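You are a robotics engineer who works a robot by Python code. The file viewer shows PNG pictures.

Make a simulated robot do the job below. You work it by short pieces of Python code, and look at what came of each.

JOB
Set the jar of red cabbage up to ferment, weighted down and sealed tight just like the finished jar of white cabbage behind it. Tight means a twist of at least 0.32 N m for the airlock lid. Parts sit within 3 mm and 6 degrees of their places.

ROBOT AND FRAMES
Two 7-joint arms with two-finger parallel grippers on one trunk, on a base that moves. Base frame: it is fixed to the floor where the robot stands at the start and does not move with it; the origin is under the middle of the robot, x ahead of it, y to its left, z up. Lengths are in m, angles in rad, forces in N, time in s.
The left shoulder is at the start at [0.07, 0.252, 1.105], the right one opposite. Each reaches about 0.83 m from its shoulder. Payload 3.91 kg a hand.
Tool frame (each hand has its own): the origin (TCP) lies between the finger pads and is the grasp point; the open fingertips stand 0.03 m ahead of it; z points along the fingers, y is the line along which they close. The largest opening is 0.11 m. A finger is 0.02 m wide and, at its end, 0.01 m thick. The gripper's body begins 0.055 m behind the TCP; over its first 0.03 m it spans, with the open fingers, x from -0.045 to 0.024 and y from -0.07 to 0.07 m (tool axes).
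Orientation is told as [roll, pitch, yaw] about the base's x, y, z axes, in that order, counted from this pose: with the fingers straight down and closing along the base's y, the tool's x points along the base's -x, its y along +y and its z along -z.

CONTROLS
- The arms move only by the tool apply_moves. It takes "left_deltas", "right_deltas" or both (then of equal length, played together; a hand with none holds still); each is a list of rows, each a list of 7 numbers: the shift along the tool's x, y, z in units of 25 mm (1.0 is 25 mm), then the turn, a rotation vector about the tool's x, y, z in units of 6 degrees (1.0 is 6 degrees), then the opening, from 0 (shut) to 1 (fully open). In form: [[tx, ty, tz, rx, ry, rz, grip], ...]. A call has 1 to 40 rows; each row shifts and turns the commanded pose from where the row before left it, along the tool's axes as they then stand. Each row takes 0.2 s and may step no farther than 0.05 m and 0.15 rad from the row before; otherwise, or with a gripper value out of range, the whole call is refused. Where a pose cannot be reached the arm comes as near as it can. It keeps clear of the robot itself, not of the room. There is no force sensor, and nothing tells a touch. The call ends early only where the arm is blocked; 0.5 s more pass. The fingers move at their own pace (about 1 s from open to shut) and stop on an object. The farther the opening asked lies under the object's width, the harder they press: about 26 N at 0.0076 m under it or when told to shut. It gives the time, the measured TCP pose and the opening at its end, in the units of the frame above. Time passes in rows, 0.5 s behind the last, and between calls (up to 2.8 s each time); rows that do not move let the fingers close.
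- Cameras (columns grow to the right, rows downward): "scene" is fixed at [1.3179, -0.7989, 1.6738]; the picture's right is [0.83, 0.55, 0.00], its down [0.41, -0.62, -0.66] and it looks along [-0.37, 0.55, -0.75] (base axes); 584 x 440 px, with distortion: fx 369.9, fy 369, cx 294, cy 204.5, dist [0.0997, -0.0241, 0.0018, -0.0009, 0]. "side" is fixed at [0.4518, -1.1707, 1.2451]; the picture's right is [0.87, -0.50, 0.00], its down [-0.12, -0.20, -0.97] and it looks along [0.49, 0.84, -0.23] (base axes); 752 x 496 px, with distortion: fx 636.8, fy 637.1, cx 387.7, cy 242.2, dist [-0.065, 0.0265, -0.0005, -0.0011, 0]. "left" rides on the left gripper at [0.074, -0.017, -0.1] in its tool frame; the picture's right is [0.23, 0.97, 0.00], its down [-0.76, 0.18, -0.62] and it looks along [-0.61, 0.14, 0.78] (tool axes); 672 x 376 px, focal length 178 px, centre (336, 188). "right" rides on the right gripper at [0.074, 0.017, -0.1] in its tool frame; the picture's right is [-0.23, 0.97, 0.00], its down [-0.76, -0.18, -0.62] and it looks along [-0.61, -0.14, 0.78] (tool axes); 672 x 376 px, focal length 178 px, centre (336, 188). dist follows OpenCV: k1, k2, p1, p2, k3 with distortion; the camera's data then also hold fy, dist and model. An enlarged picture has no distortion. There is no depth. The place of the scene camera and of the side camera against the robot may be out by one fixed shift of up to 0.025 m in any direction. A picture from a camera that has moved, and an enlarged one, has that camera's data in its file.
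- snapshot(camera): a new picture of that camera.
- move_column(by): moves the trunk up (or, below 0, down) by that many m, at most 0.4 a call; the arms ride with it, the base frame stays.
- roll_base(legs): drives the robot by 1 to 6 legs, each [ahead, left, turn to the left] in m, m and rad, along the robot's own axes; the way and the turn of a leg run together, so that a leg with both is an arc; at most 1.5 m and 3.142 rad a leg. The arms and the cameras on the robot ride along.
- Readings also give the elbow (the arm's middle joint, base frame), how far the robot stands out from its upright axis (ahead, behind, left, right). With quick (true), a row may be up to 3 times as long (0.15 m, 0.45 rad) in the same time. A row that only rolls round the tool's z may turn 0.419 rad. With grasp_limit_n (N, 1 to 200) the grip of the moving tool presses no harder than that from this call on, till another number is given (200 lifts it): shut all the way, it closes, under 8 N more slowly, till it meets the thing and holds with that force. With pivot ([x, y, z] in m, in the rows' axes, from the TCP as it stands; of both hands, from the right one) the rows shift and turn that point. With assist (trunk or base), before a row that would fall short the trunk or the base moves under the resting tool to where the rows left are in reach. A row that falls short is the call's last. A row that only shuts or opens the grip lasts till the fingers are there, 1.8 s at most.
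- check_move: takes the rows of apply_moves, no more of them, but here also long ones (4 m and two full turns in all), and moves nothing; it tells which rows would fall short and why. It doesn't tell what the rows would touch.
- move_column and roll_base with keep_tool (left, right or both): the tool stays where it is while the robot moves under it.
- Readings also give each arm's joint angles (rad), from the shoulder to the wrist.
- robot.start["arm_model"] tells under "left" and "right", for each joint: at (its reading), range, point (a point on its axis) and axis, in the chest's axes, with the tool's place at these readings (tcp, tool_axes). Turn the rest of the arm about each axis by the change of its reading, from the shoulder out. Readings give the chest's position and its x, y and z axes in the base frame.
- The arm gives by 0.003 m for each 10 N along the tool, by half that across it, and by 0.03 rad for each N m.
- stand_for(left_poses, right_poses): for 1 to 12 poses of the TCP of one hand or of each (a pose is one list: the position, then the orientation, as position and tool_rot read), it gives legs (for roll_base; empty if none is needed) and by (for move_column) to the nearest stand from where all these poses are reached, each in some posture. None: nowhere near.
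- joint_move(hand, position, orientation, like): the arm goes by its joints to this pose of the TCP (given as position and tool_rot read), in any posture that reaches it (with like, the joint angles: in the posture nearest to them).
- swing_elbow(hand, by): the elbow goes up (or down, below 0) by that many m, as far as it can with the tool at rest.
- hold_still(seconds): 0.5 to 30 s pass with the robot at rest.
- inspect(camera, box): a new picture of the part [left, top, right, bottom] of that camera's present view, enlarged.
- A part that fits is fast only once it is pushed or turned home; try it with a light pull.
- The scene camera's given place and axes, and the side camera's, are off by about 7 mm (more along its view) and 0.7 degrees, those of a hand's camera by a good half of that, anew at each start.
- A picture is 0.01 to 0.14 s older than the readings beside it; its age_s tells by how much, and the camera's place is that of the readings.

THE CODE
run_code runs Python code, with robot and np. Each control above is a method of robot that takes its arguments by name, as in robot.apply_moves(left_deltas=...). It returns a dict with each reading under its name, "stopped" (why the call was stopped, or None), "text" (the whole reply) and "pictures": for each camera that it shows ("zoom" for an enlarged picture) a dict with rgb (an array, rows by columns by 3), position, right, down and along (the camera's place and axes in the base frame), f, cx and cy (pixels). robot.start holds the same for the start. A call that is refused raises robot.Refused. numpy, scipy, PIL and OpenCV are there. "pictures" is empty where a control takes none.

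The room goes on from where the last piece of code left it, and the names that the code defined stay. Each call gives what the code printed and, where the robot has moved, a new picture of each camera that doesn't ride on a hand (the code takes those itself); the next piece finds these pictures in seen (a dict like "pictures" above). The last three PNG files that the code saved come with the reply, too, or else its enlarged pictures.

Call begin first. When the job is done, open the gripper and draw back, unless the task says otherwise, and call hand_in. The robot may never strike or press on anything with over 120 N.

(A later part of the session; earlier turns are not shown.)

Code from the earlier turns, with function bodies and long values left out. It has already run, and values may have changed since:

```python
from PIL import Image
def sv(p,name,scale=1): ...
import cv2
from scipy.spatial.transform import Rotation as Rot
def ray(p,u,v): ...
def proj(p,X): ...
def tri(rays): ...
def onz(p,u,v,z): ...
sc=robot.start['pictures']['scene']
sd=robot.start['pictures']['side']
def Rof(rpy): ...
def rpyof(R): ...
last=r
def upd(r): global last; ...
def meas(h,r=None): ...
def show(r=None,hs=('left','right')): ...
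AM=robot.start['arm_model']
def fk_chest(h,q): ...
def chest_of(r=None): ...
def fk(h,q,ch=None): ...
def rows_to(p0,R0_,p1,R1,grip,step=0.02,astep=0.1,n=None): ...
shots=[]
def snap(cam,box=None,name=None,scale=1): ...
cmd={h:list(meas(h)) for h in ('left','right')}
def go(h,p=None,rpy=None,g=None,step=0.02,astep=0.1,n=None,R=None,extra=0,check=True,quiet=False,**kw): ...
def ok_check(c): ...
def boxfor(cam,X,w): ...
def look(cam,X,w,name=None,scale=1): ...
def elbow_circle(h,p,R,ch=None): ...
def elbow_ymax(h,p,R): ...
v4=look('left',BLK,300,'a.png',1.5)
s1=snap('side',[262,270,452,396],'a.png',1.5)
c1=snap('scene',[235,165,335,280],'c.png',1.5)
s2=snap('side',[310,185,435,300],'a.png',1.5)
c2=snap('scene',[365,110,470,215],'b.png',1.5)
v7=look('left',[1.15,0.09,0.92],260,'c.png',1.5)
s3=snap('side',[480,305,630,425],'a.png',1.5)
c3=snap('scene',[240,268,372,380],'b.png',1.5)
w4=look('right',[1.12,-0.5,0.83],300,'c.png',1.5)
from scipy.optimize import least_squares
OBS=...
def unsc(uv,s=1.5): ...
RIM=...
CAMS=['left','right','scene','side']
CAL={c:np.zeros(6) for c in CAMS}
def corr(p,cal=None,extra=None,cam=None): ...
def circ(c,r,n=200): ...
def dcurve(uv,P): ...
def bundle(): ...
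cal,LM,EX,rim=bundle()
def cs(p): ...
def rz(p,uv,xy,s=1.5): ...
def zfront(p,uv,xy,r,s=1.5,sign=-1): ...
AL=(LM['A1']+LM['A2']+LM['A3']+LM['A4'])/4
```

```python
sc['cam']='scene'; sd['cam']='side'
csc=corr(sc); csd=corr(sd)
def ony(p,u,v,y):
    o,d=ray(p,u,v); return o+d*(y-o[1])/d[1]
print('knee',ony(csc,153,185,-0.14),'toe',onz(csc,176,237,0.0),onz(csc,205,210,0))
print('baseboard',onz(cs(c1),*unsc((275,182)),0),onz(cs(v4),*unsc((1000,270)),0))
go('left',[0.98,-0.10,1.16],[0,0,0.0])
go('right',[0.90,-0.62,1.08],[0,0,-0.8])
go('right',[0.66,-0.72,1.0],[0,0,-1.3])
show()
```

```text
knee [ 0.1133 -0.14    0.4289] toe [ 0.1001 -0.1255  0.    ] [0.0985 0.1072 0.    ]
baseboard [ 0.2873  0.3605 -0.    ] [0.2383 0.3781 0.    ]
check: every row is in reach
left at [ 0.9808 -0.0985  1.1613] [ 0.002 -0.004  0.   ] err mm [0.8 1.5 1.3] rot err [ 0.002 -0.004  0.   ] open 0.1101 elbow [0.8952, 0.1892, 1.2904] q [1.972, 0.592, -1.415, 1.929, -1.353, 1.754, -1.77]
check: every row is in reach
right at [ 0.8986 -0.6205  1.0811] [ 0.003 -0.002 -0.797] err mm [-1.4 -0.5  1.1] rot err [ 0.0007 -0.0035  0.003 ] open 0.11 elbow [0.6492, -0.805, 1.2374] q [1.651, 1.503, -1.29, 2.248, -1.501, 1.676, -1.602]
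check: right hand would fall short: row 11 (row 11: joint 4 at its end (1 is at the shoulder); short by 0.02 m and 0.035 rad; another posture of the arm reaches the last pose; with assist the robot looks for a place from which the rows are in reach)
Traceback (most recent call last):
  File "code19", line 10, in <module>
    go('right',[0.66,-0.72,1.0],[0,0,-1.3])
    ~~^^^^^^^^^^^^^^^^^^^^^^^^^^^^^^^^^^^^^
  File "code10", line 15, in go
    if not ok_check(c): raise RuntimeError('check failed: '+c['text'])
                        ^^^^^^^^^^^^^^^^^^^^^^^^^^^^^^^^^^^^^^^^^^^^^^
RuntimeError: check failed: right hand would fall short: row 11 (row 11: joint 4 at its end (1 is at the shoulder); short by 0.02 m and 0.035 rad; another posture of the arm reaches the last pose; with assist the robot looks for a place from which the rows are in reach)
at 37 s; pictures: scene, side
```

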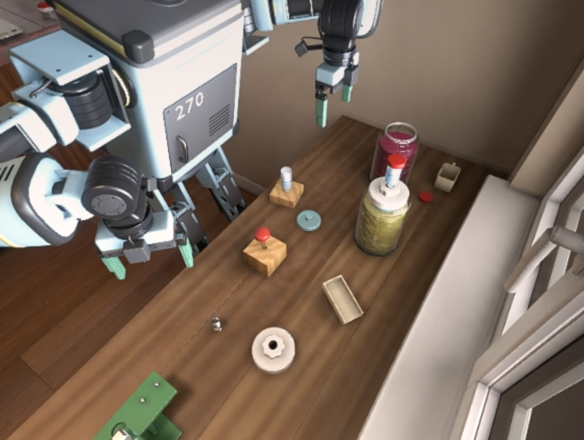

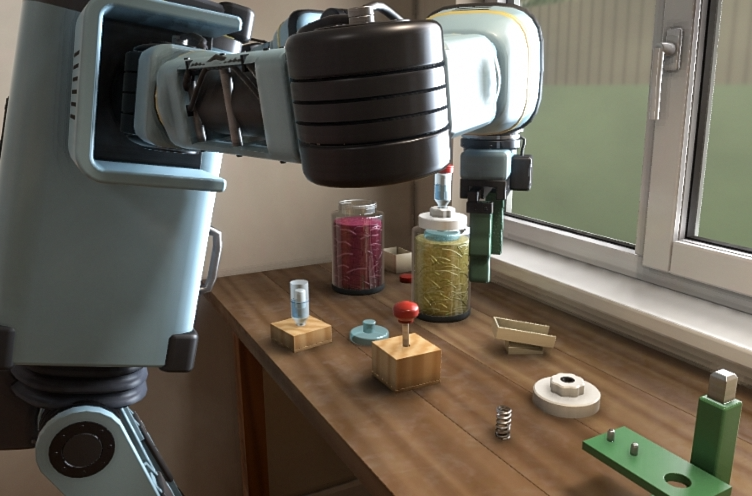

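```python
go('right',[0.66,-0.74,0.90],[0,0,-1.0],step=0.03)
go('right',[0.52,-0.68,0.64],[0,0,-1.0],step=0.03)
show()
```

```text
check: every row is in reach
right at [ 0.6598 -0.7372  0.8998] [ 0.003  0.002 -0.996] err mm [-0.2  2.8 -0.2] rot err [ 0.0033 -0.0014  0.004 ] open 0.11 elbow [0.4277, -0.7507, 1.293] q [1.414, 2.224, -2.002, 2.33, -1.948, 0.88, -1.963]
check: right hand would fall short: row 6, 7, 8, 9, 10, 11 (row 6: joint 3, 5 at its end (1 is at the shoulder); short by 0.005 m and 0.0 rad; another posture of the arm reaches the last pose; with assist the robot looks for a place from which the rows are in reach)
Traceback (most recent call last):
  File "code20", line 3, in <module>
    go('right',[0.52,-0.68,0.64],[0,0,-1.0],step=0.03)
    ~~^^^^^^^^^^^^^^^^^^^^^^^^^^^^^^^^^^^^^^^^^^^^^^^^
  File "code10", line 15, in go
    if not ok_check(c): raise RuntimeError('check failed: '+c['text'])
                        ^^^^^^^^^^^^^^^^^^^^^^^^^^^^^^^^^^^^^^^^^^^^^^
RuntimeError: check failed: right hand would fall short: row 6, 7, 8, 9, 10, 11 (row 6: joint 3, 5 at its end (1 is at the shoulder); short by 0.005 m and 0.0 rad; another posture of the arm reaches the last pose; with assist the robot looks for a place from which the rows are in reach)
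at 39 s; pictures: scene, side
```

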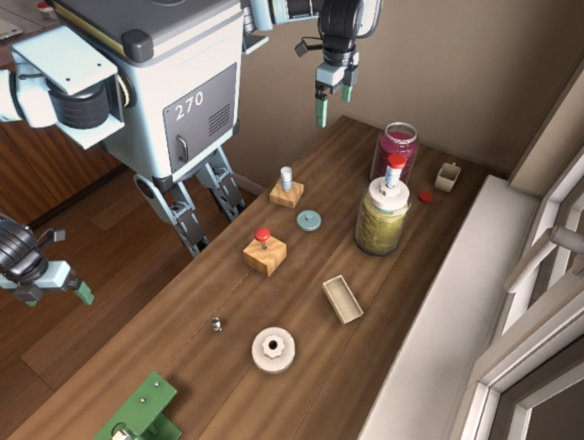

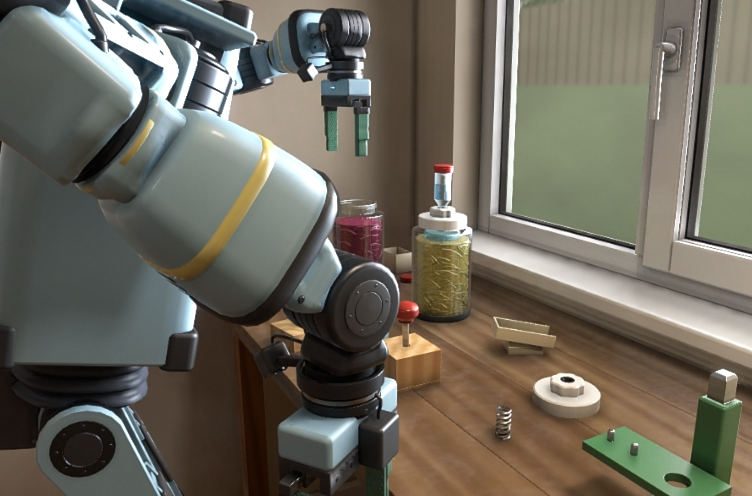

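```python
r=upd(robot.swing_elbow(hand='right',by=-0.2)); show(hs=['right'])
for tgt in ([0.52,-0.68,0.64],[0.52,-0.72,0.72],[0.52,-0.8,0.8]):
    print(tgt,robot.check_move(right_deltas=rows_to(*cmd['right'],np.array(tgt),Rof([0,0,-1.0]),1.0))['text'])
```

```text
right [ 0.6596 -0.7376  0.8991] [ 0.003  0.004 -0.996] open 0.11 elbow [ 0.3615 -0.6779  1.1294] q [ 2.154  2.55  -2.19   2.332 -2.063  1.487 -2.258]
t 41.4 base [0.5797, -0.2192, -0.002] chest [0.5817, -0.2221, 1.2411] trunk [-0.489, 0.025] out [0.447, 0.281, 0.478, 0.567]
[0.52, -0.68, 0.64] right hand would fall short: row 9, 10, 11, 12, 13, 14, 15, 16 (row 9: joint 3, 5 at its end (1 is at the shoulder); short by 0.01 m and 0.0 rad; another posture of the arm reaches the last pose; with assist the robot looks for a place from which the rows are in reach)
[0.52, -0.72, 0.72] right hand would fall short: row 9, 10, 11, 12 (row 9: joint 2, 3 at its end (1 is at the shoulder); short by 0.017 m and 0.0 rad; another posture of the arm reaches the last pose; with assist the robot looks for a place from which the rows are in reach)
[0.52, -0.8, 0.8] every row is in reach
at 41 s; pictures: scene, side
```

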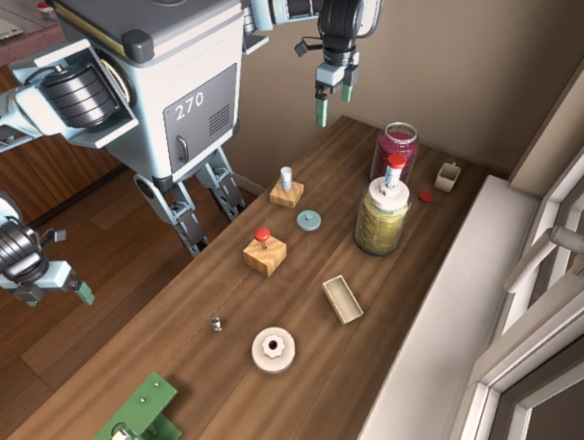

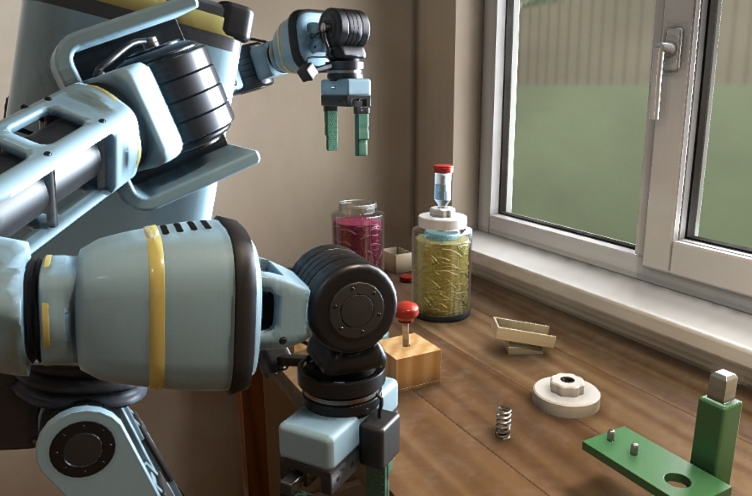

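```python
go('right',[0.50,-0.8,0.8],[0,0,-1.0],step=0.03)
def ik(h,p,R,q0,ch=None,w=0.02):
    lo,hi=np.array(AM[h]['range']).T
    def f(q):
        pp,RR,_=fk(h,q,ch); return np.concatenate([(pp-p)*10,Rot.from_matrix(RR@R.T).as_rotvec()*3,w*(q-q0)])
    s=least_squares(f,np.clip(q0,lo+1e-3,hi-1e-3),bounds=(lo,hi)); return s.x,np.linalg.norm(s.fun[:6])
for q in ([-0.3,0.3,0,0.9,0,0,0],[-0.3,0.3,0,0.9,0,0.5,0],[-0.3,0.3,0,0.9,0,-0.5,0]):
    p,R,pts=fk('right',q); print(p,rpyof(R),pts[3],pts[5])
q,e=ik('right',np.array([0.52,-0.66,0.56]),Rof([0,0,-1.0]),np.array([-0.3,0.3,0,0.9,0,0,0.]));print(q,e,fk('right',q)[2][3])
```

```text
check: every row is in reach
right at [ 0.4989 -0.8006  0.8   ] [ 0.005  0.002 -0.996] err mm [-1.1 -0.6  0. ] rot err [ 0.0044 -0.0031  0.004 ] open 0.11 elbow [0.3854, -0.7265, 1.2654] q [1.548, 2.334, -2.492, 1.897, -1.822, 0.471, -2.527]
[ 0.6231 -0.6704  0.4851] [-0.2734 -0.336   0.2427] [ 0.4649 -0.5713  0.9469] [ 0.5521 -0.6352  0.6578]
[ 0.6978 -0.6454  0.5364] [-0.3792 -0.8113  0.4318] [ 0.4649 -0.5713  0.9469] [ 0.5521 -0.6352  0.6578]
[ 0.5309 -0.6868  0.4762] [-0.2606  0.147   0.1115] [ 0.4649 -0.5713  0.9469] [ 0.5521 -0.6352  0.6578]
[-0.6234  0.2332  0.2903  1.4082  0.6077 -0.6854  0.4788] 0.000264173410225846 [ 0.3763 -0.5578  1.0034]
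at 43 s; pictures: scene, side
```

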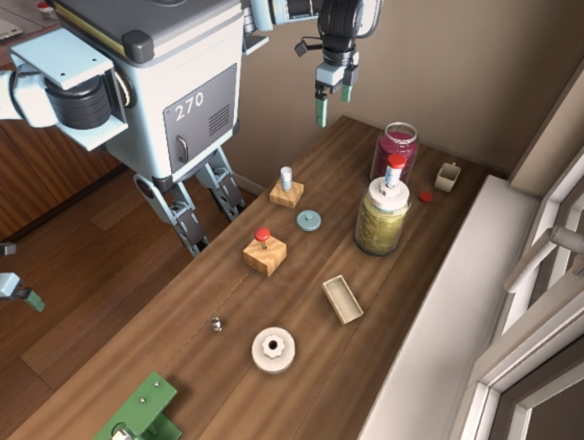

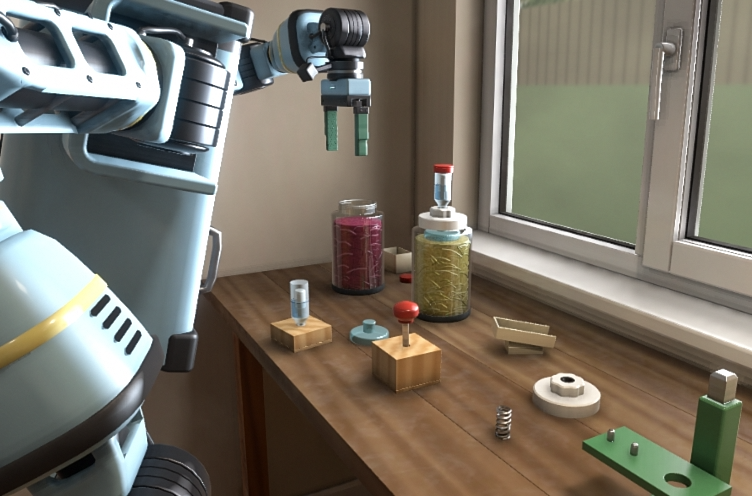

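```python
def sync():
    for h in cmd: cmd[h]=list(meas(h))
def base(legs,**kw):
    before={h:meas(h) for h in cmd}; b0=np.array(last['chest position']); R_0=np.array(last['chest axes']).T
    r=upd(robot.roll_base(legs=legs,**kw))
    # carry the commanded pose along with the measured one
    for h in cmd:
        p,R=meas(h); cmd[h]=[p+R@before[h][1].T@(cmd[h][0]-before[h][0]),R@before[h][1].T@cmd[h][1]]
    show()
base([[-0.02,-0.03,0]])
s4=snap('side',[400,155,490,262],'a.png',1.5)
W=LM['W']
go('left',[W[0],W[1],0.99],[0,0,1.05],g=0.5)
go('left',[W[0],W[1],0.885],[0,0,1.05])
def lookc(cam,X,w,name=None,scale=1):
    p=corr({**(sc if cam=='scene' else sd),'cam':cam}) if cam in('scene','side') else corr({**robot.snapshot(camera=cam)['pictures'][cam],'cam':cam})
    u,v=proj(p,X)[0]; H,Wd=p['rgb'].shape[:2]; h=w*H/Wd
    l=min(max(u-w/2,0),Wd-w); t=min(max(v-h/2,0),H-h)
    return snap(cam,[l,t,l+w,t+h],name,scale)
def draw(p,name,curves=(),pts=(),scale=1.5):
    q=cs(p); im=np.asarray(Image.fromarray(np.asarray(p['rgb']).astype(np.uint8)).resize((int(p['rgb'].shape[1]*scale),int(p['rgb'].shape[0]*scale)),Image.LANCZOS)).copy()
    for c in curves:
        P=(proj(q,c)+0.5)*scale-0.5
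        for u in P[::2]: cv2.circle(im,tuple(int(round(x*16)) for x in np.clip(u,-9999,9999)),12,(255,255,0),-1,cv2.LINE_AA,4)
    for X in pts:
        u=(proj(q,X)[0]+0.5)*scale-0.5; cv2.drawMarker(im,tuple(int(round(x)) for x in np.clip(u,-9999,9999)),(255,0,255),cv2.MARKER_CROSS,9,1)
    Image.fromarray(im).save(name)
def tips(h,r=None):
    p,R=meas(h,r); o=(r or last)[h+'_opening']/2
    return [p+R@np.array([sx*0.01,sy*o,0.03]) for sx in(-1,1) for sy in (-1,1)]
a=lookc('side',W+[0,0,0.03],125); draw(a,'b.png',[circ([W[0],W[1],0.8045],0.036)],tips('left'))
b=lookc('left',W+[0,0,0.01],200); draw(b,'c.png',[circ([W[0],W[1],0.8045],0.036),circ(W,0.012,40)],tips('left'))
```

```text
left [ 0.9614 -0.1283  1.162 ] [0.002 0.    0.   ] open 0.1101 elbow [0.8708 0.1562 1.2887] q [ 1.97   0.59  -1.415  1.927 -1.351  1.754 -1.77 ]
right [ 0.4767 -0.829   0.8015] [ 0.002  0.002 -0.996] open 0.11 elbow [ 0.3624 -0.7542  1.2673] q [ 1.55   2.334 -2.491  1.899 -1.827  0.475 -2.524]
t 44.7 base [0.561, -0.2522, -0.001] chest [0.5621, -0.2507, 1.24] trunk [-0.489, 0.026] out [0.448, 0.28, 0.479, 0.636]
check: every row is in reach
left at [ 0.9769 -0.1903  0.9898] [ 0.003 -0.001  1.049] err mm [-0.1425  2.0929 -0.2   ] rot err [ 0.0024  0.0021 -0.001 ] open 0.0548 elbow [0.8965, 0.1066, 1.2084] q [1.714, 0.414, -1.635, 1.812, -1.67, 1.496, -0.682]
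check: every row is in reach
left at [ 0.9782 -0.1912  0.8867] [ 0.003 -0.003  1.045] err mm [1.1575 1.1929 1.7   ] rot err [ 0.0041  0.0011 -0.005 ] open 0.0548 elbow [0.8927, 0.0934, 1.1512] q [1.548, 0.38, -1.738, 1.7, -1.843, 1.349, -0.723]
at 49 s; pictures: scene, side, a.png, b.png, c.png
```

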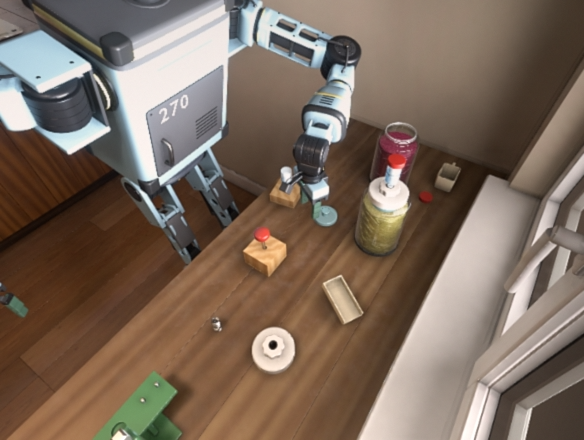

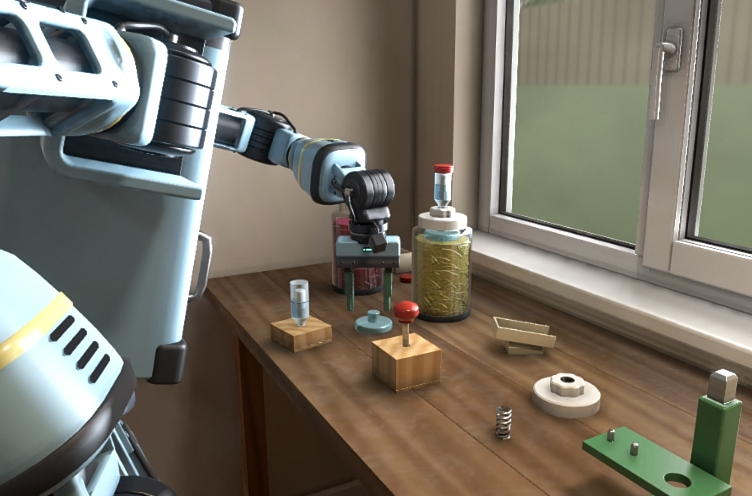

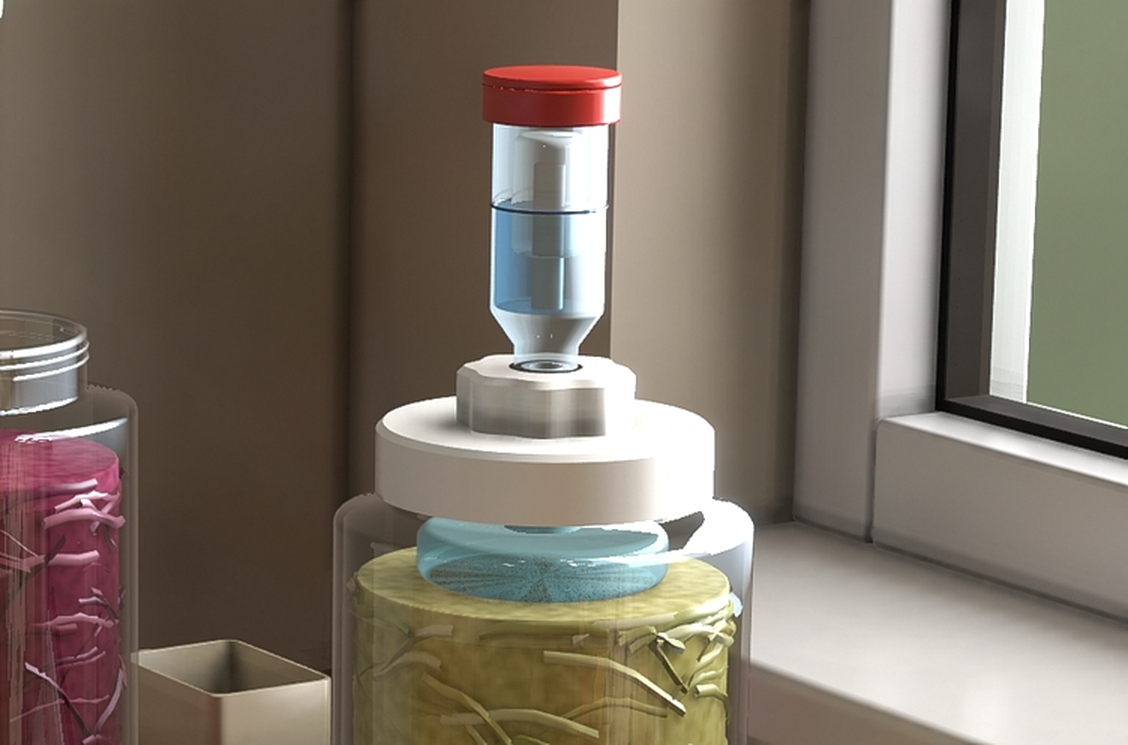

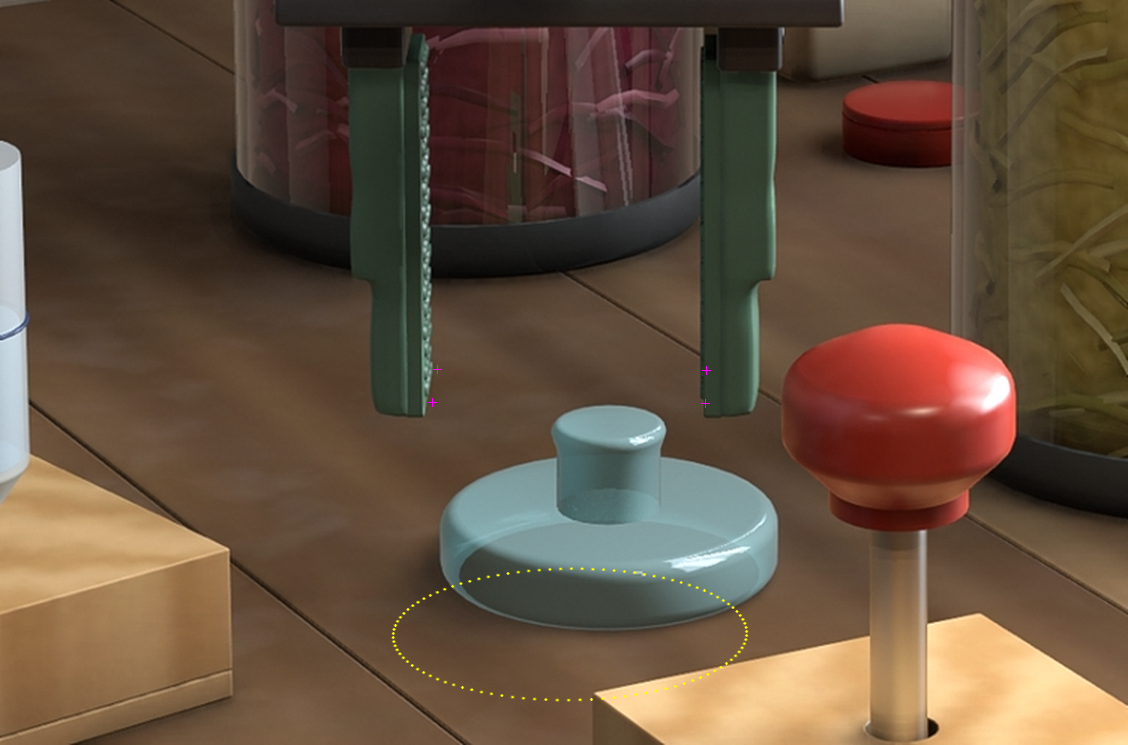

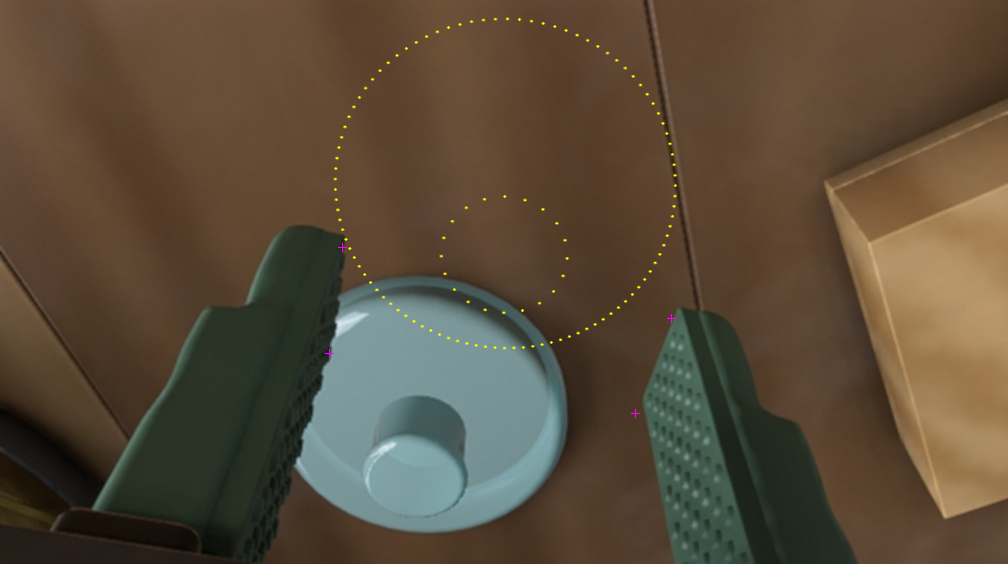

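```python
show()
W1=onz(cs(a),*unsc((608,421)),0.8303); W2=onz(cs(b),*unsc((415,476)),0.8303); print(W1,W2,tri([ray(cs(a),*unsc((608,421))),ray(cs(b),*unsc((415,476)))]))
for cam,ref,nm in (('scene',sc,'a.png'),('side',sd,'b.png')):
    p=snap(cam); A=np.asarray(p['rgb'],float);B=np.asarray(ref['rgb'],float)
    d=np.abs(A/A.mean()-B/B.mean()).sum(2)*100
    Image.fromarray(np.clip(d,0,255).astype(np.uint8)).resize((int(A.shape[1]*1.5),int(A.shape[0]*1.5))).save(nm)
c=lookc('scene',W2+[0,0,0.02],97); draw(c,'c.png',[circ([W2[0],W2[1],0.8045],0.036),circ(W2,0.012,40)],tips('left'))
```

```text
left [ 0.9782 -0.1912  0.8867] [ 0.003 -0.003  1.045] open 0.0548 elbow [0.8927 0.0934 1.1512] q [ 1.548  0.38  -1.738  1.7   -1.843  1.349 -0.723]
right [ 0.477  -0.8293  0.8004] [ 0.003  0.004 -0.996] open 0.11 elbow [ 0.3624 -0.7542  1.2673] q [ 1.55   2.332 -2.494  1.899 -1.829  0.476 -2.522]
t 48.9 base [0.5609, -0.2523, -0.001] chest [0.5614, -0.2506, 1.2413] trunk [-0.489, 0.026] out [0.481, 0.28, 0.413, 0.636]
[ 1.0105 -0.1479  0.8303] [ 1.0129 -0.1465  0.8303] (array([ 1.0127, -0.1452,  0.8291]), [0.0007142593262322569, 0.0007142593262323239])
at 49 s; pictures: a.png, b.png, c.png
```

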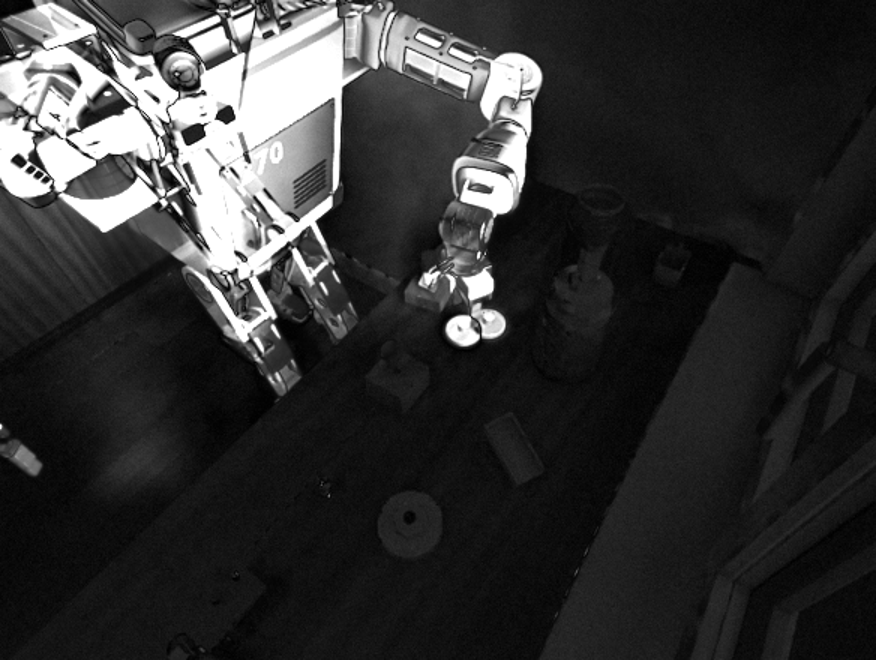

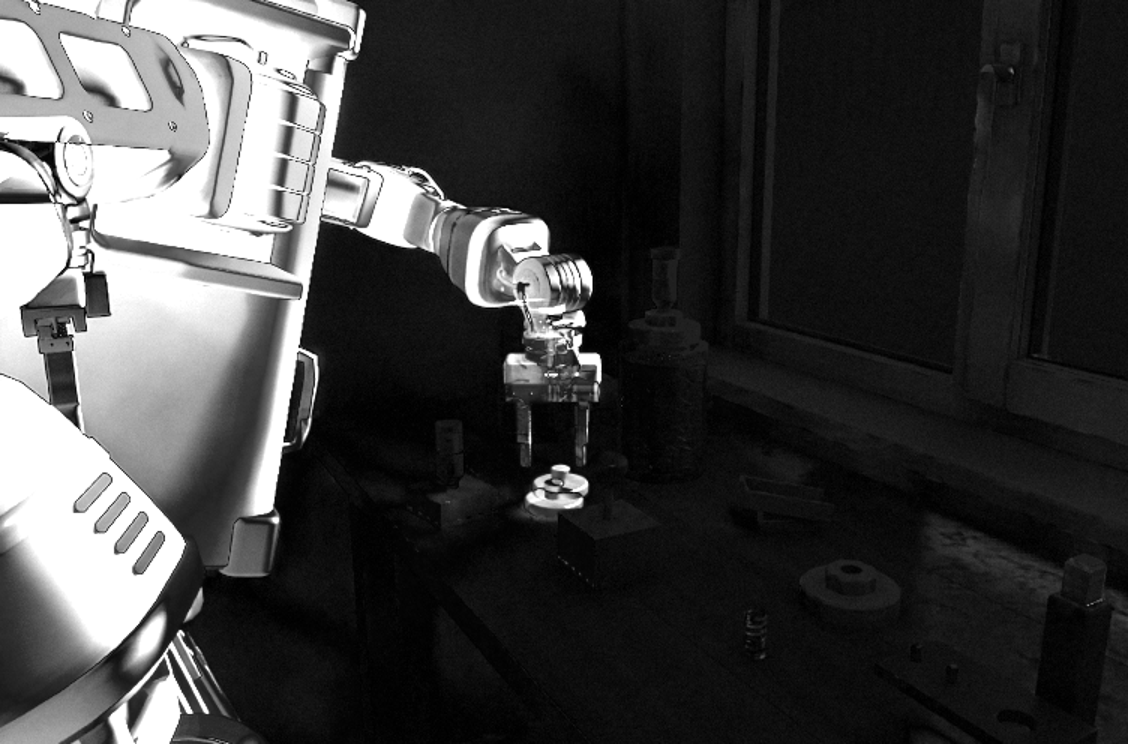

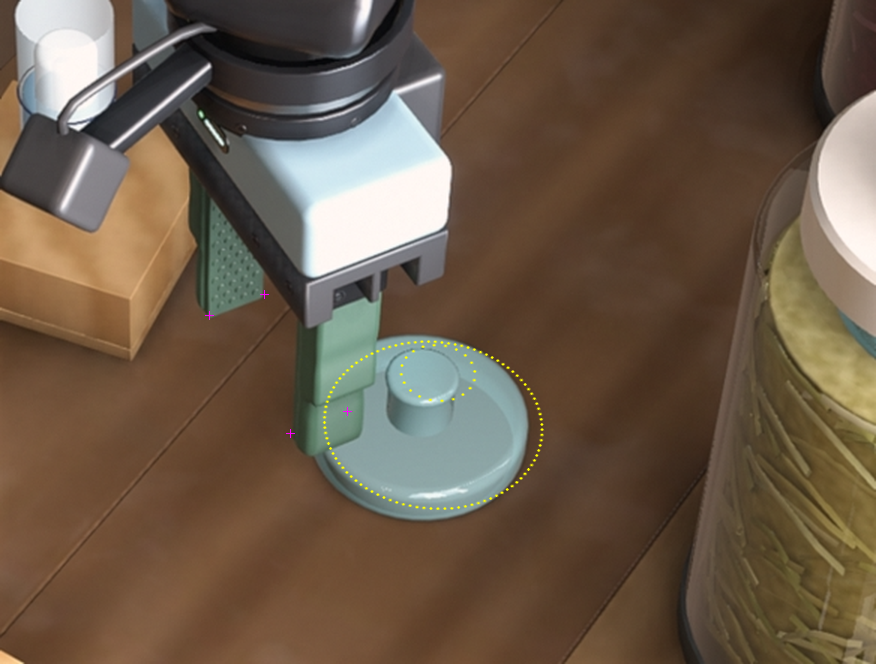

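```python
print(onz(cs(c),*unsc((422,377)),0.8303))
W=np.array([1.010,-0.148,0.8303])
go('left',[W[0],W[1],0.885],[0,0,1.05],extra=3)
a=lookc('side',W+[0,0,0.02],125); draw(a,'a.png',[circ([W[0],W[1],0.8045],0.036),circ(W,0.012,40)],tips('left'))
b=lookc('left',W+[0,0,0.01],200); draw(b,'b.png',[circ([W[0],W[1],0.8045],0.036),circ(W,0.012,40)],tips('left'))
c=lookc('scene',W+[0,0,0.02],97); draw(c,'c.png',[circ([W[0],W[1],0.8045],0.036),circ(W,0.012,40)],tips('left'))
```

```text
[ 1.0096 -0.151   0.8303]
check: every row is in reach
left at [ 1.0098 -0.1474  0.8849] [ 0.003 -0.003  1.045] err mm [-0.2  0.6 -0.1] rot err [ 0.0041  0.0011 -0.005 ] open 0.0548 elbow [0.887, 0.1236, 1.1573] q [1.555, 0.464, -1.73, 1.642, -1.815, 1.326, -0.866]
at 50 s; pictures: scene, side, a.png, b.png, c.png
```

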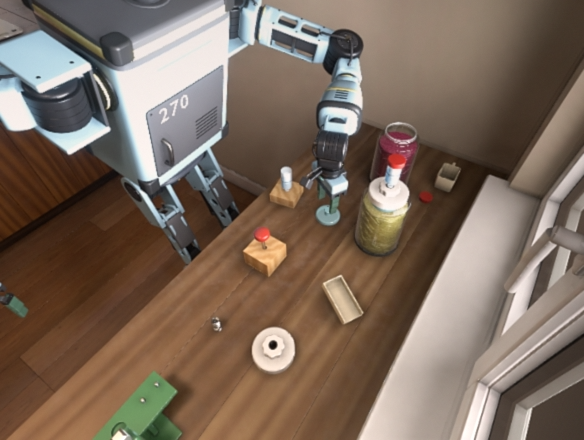

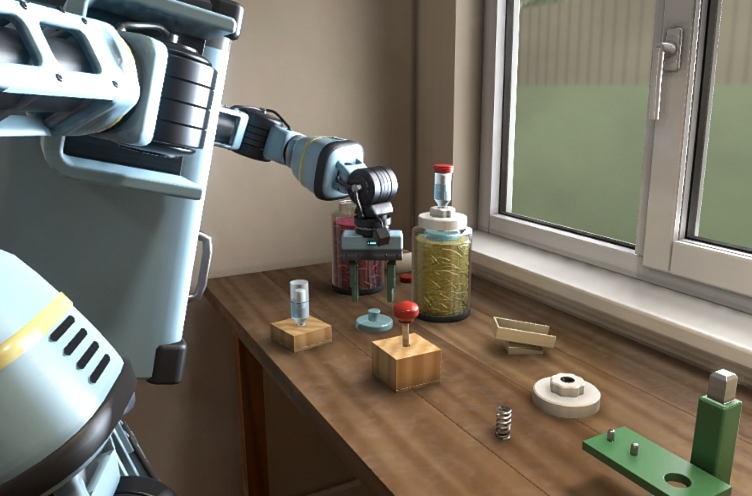

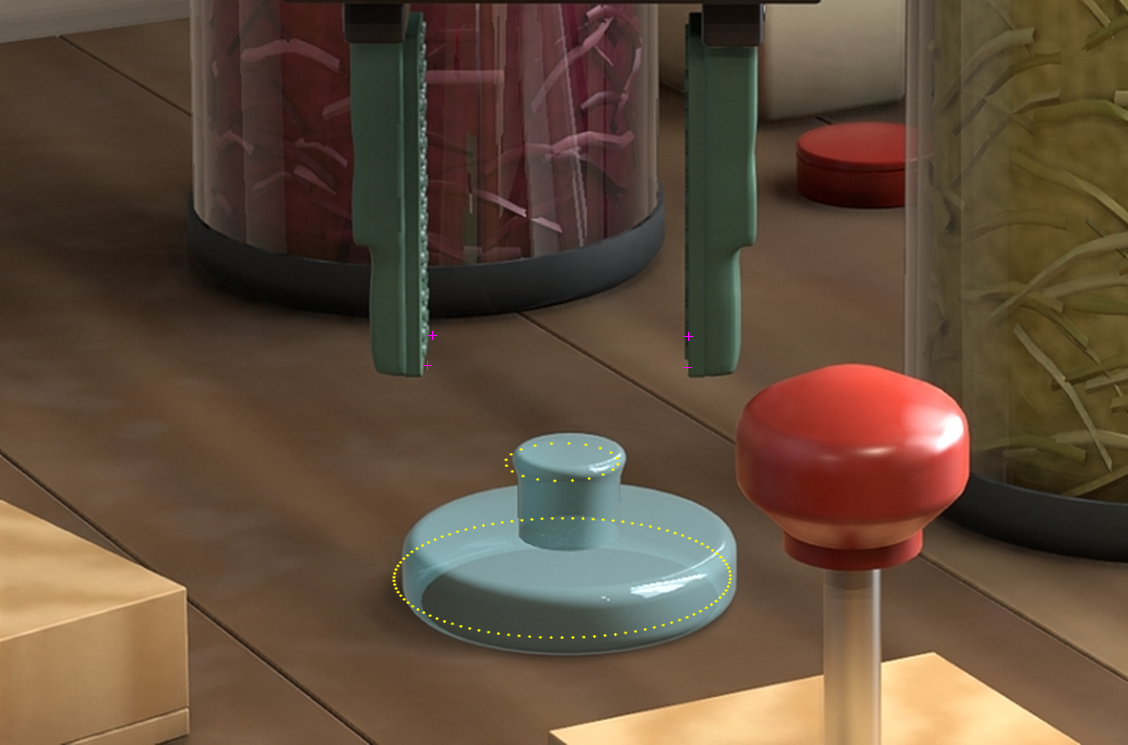

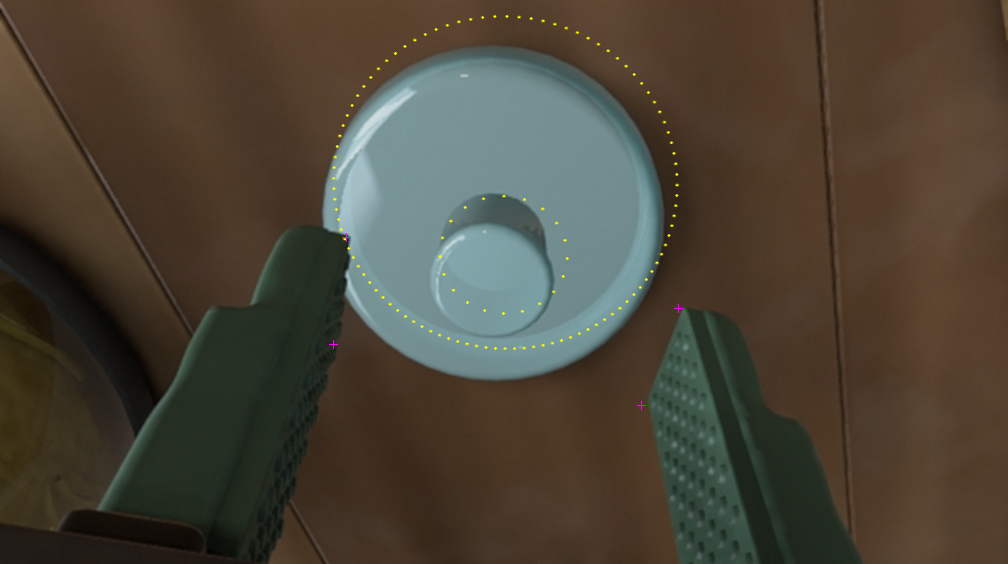

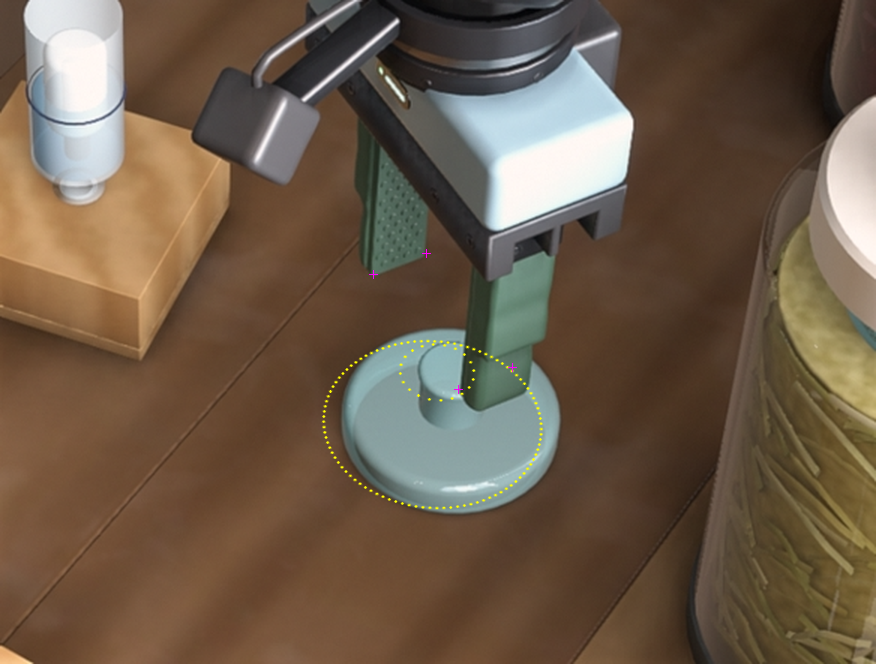

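```python
print(onz(cs(a),*unsc((570,451)),0.8303),onz(cs(b),*unsc((492,279)),0.8303))
b0=b
r=upd(robot.hold_still(seconds=3))
W=onz(cs(b),*unsc((492,279)),0.8303)
a=lookc('side',W+[0,0,0.02],125); draw(a,'a.png',[circ([W[0],W[1],0.8045],0.036),circ(W,0.012,40)],tips('left'))
b=lookc('left',W+[0,0,0.01],200); draw(b,'b.png',[circ([W[0],W[1],0.8045],0.036),circ(W,0.012,40)],tips('left'))
c=lookc('scene',W+[0,0,0.02],97); draw(c,'c.png',[circ([W[0],W[1],0.8045],0.036),circ(W,0.012,40)],tips('left'))
show(hs=['left'])
```

```text
[ 1.0148 -0.1431  0.8303] [ 1.0135 -0.1442  0.8303]
left [ 1.0097 -0.1474  0.8849] [ 0.003 -0.003  1.045] open 0.0548 elbow [0.887  0.1236 1.1573] q [ 1.555  0.464 -1.73   1.642 -1.815  1.326 -0.866]
t 53.4 base [0.5609, -0.2523, -0.001] chest [0.5613, -0.2507, 1.2413] trunk [-0.489, 0.026] out [0.512, 0.28, 0.443, 0.636]
at 53 s; pictures: scene, side, a.png, b.png, c.png
```

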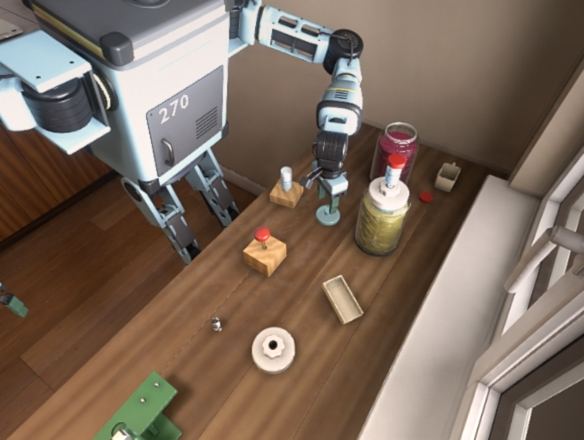

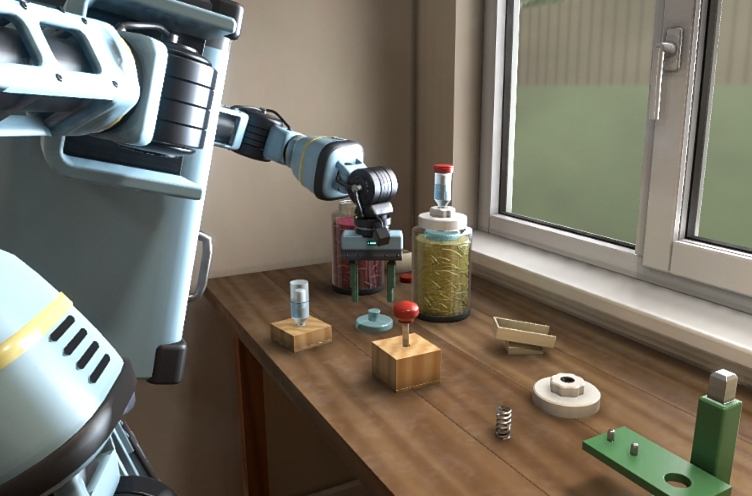

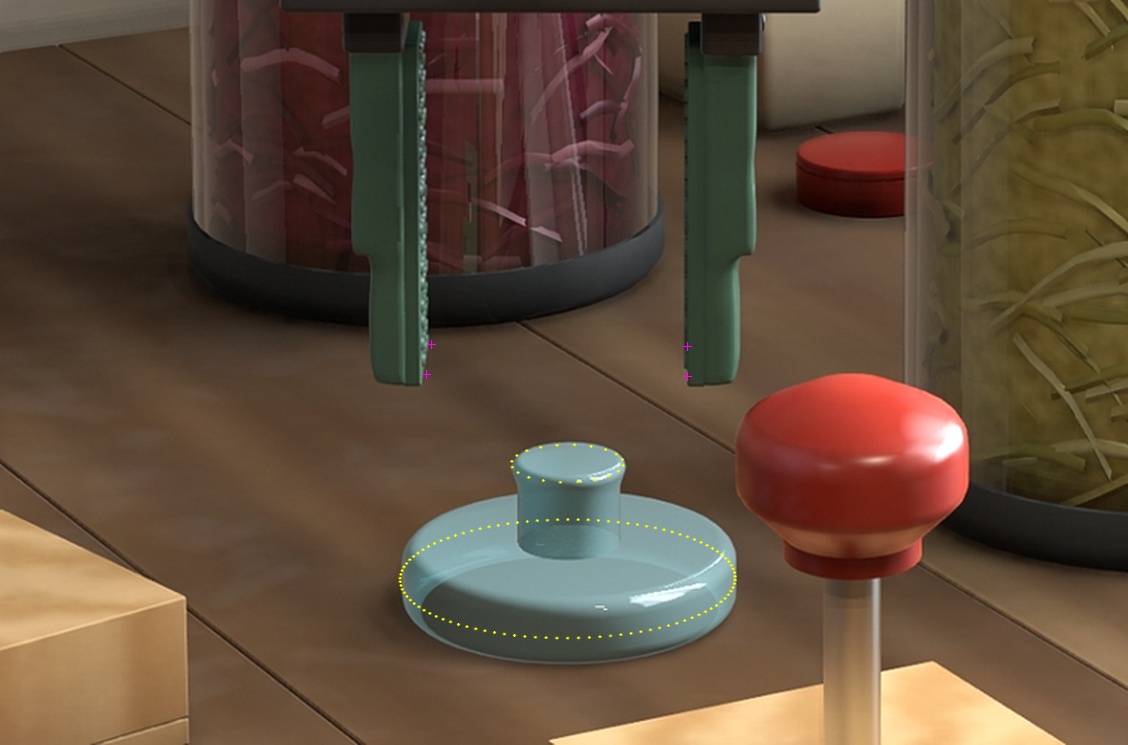

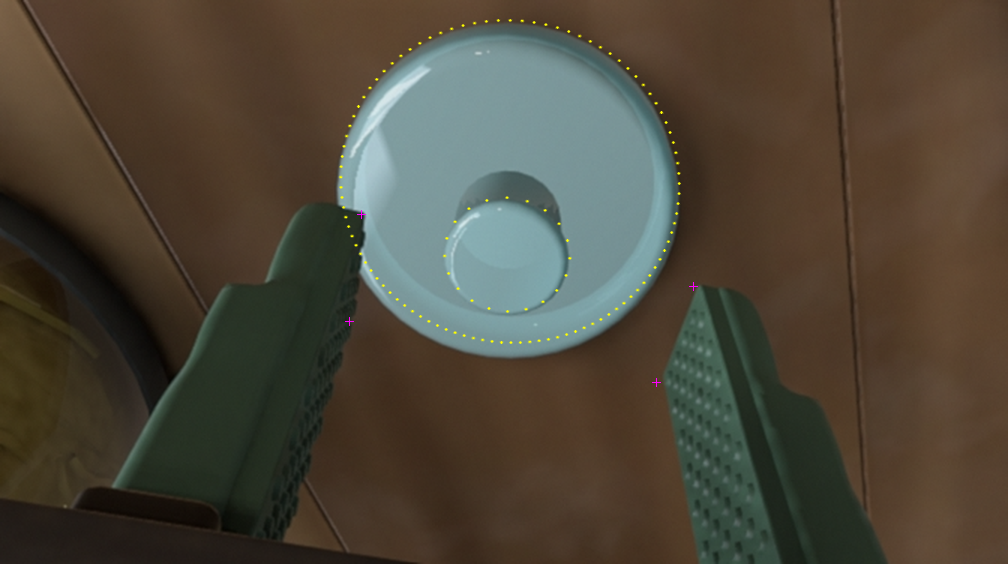

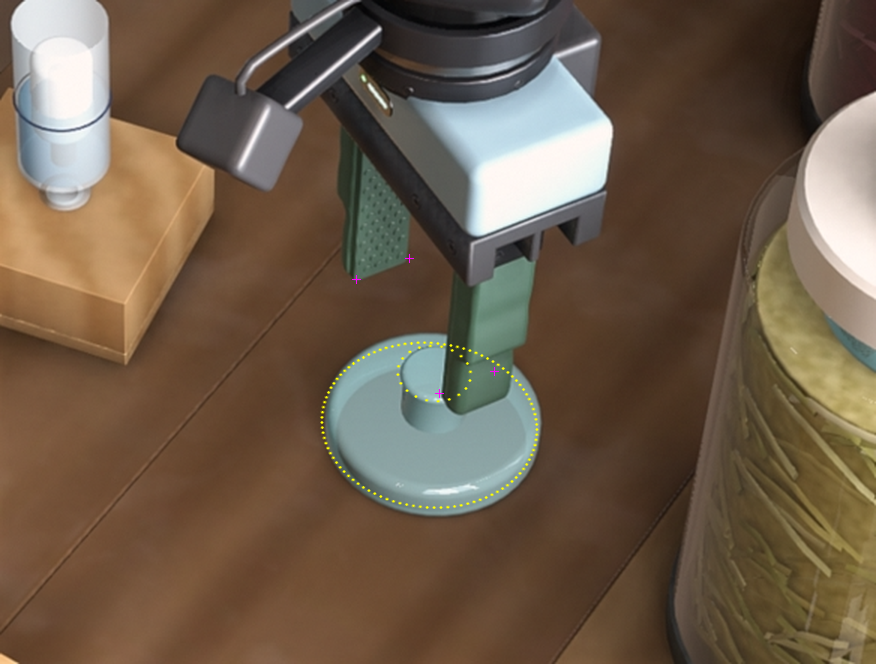

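```python
DZ=0.002
W=np.array([1.0141,-0.1442,0.8303])
go('left',[W[0],W[1],0.875],[0,0,1.05])
go('left',[W[0],W[1],0.8455+DZ],step=0.01)
b=lookc('left',W,200); draw(b,'a.png',[circ([W[0],W[1],0.8045],0.036),circ(W,0.012,40)],tips('left'))
go('left',g=0.0,extra=2)
a=lookc('side',W+[0,0,0.0],125); draw(a,'b.png',[circ([W[0],W[1],0.8045],0.036),circ(W,0.012,40)],tips('left'))
b=lookc('left',W,200); draw(b,'c.png',[circ([W[0],W[1],0.8045],0.036),circ(W,0.012,40)],tips('left'))
```

```text
check: every row is in reach
left at [ 1.0136 -0.1422  0.8752] [ 0.003 -0.003  1.045] err mm [-0.5  2.   0.2] rot err [ 0.0041  0.0011 -0.005 ] open 0.0548 elbow [0.8836, 0.12, 1.1529] q [1.541, 0.463, -1.735, 1.611, -1.822, 1.309, -0.89]
check: every row is in reach
left at [ 1.0141 -0.142   0.8473] [ 0.003 -0.003  1.045] err mm [ 0.   2.2 -0.2] rot err [ 0.0041  0.0011 -0.005 ] open 0.0548 elbow [0.8816, 0.1156, 1.1402] q [1.497, 0.445, -1.752, 1.564, -1.855, 1.267, -0.904]
check: every row is in reach
left at [ 1.0139 -0.1421  0.8474] [ 0.    -0.002  1.055] err mm [-0.2  2.1 -0.1] rot err [ 0.0017 -0.001   0.005 ] open 0.0233 elbow [0.8816, 0.1156, 1.1402] q [1.496, 0.445, -1.752, 1.564, -1.855, 1.269, -0.895]
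at 56 s; pictures: scene, side, a.png, b.png, c.png
```

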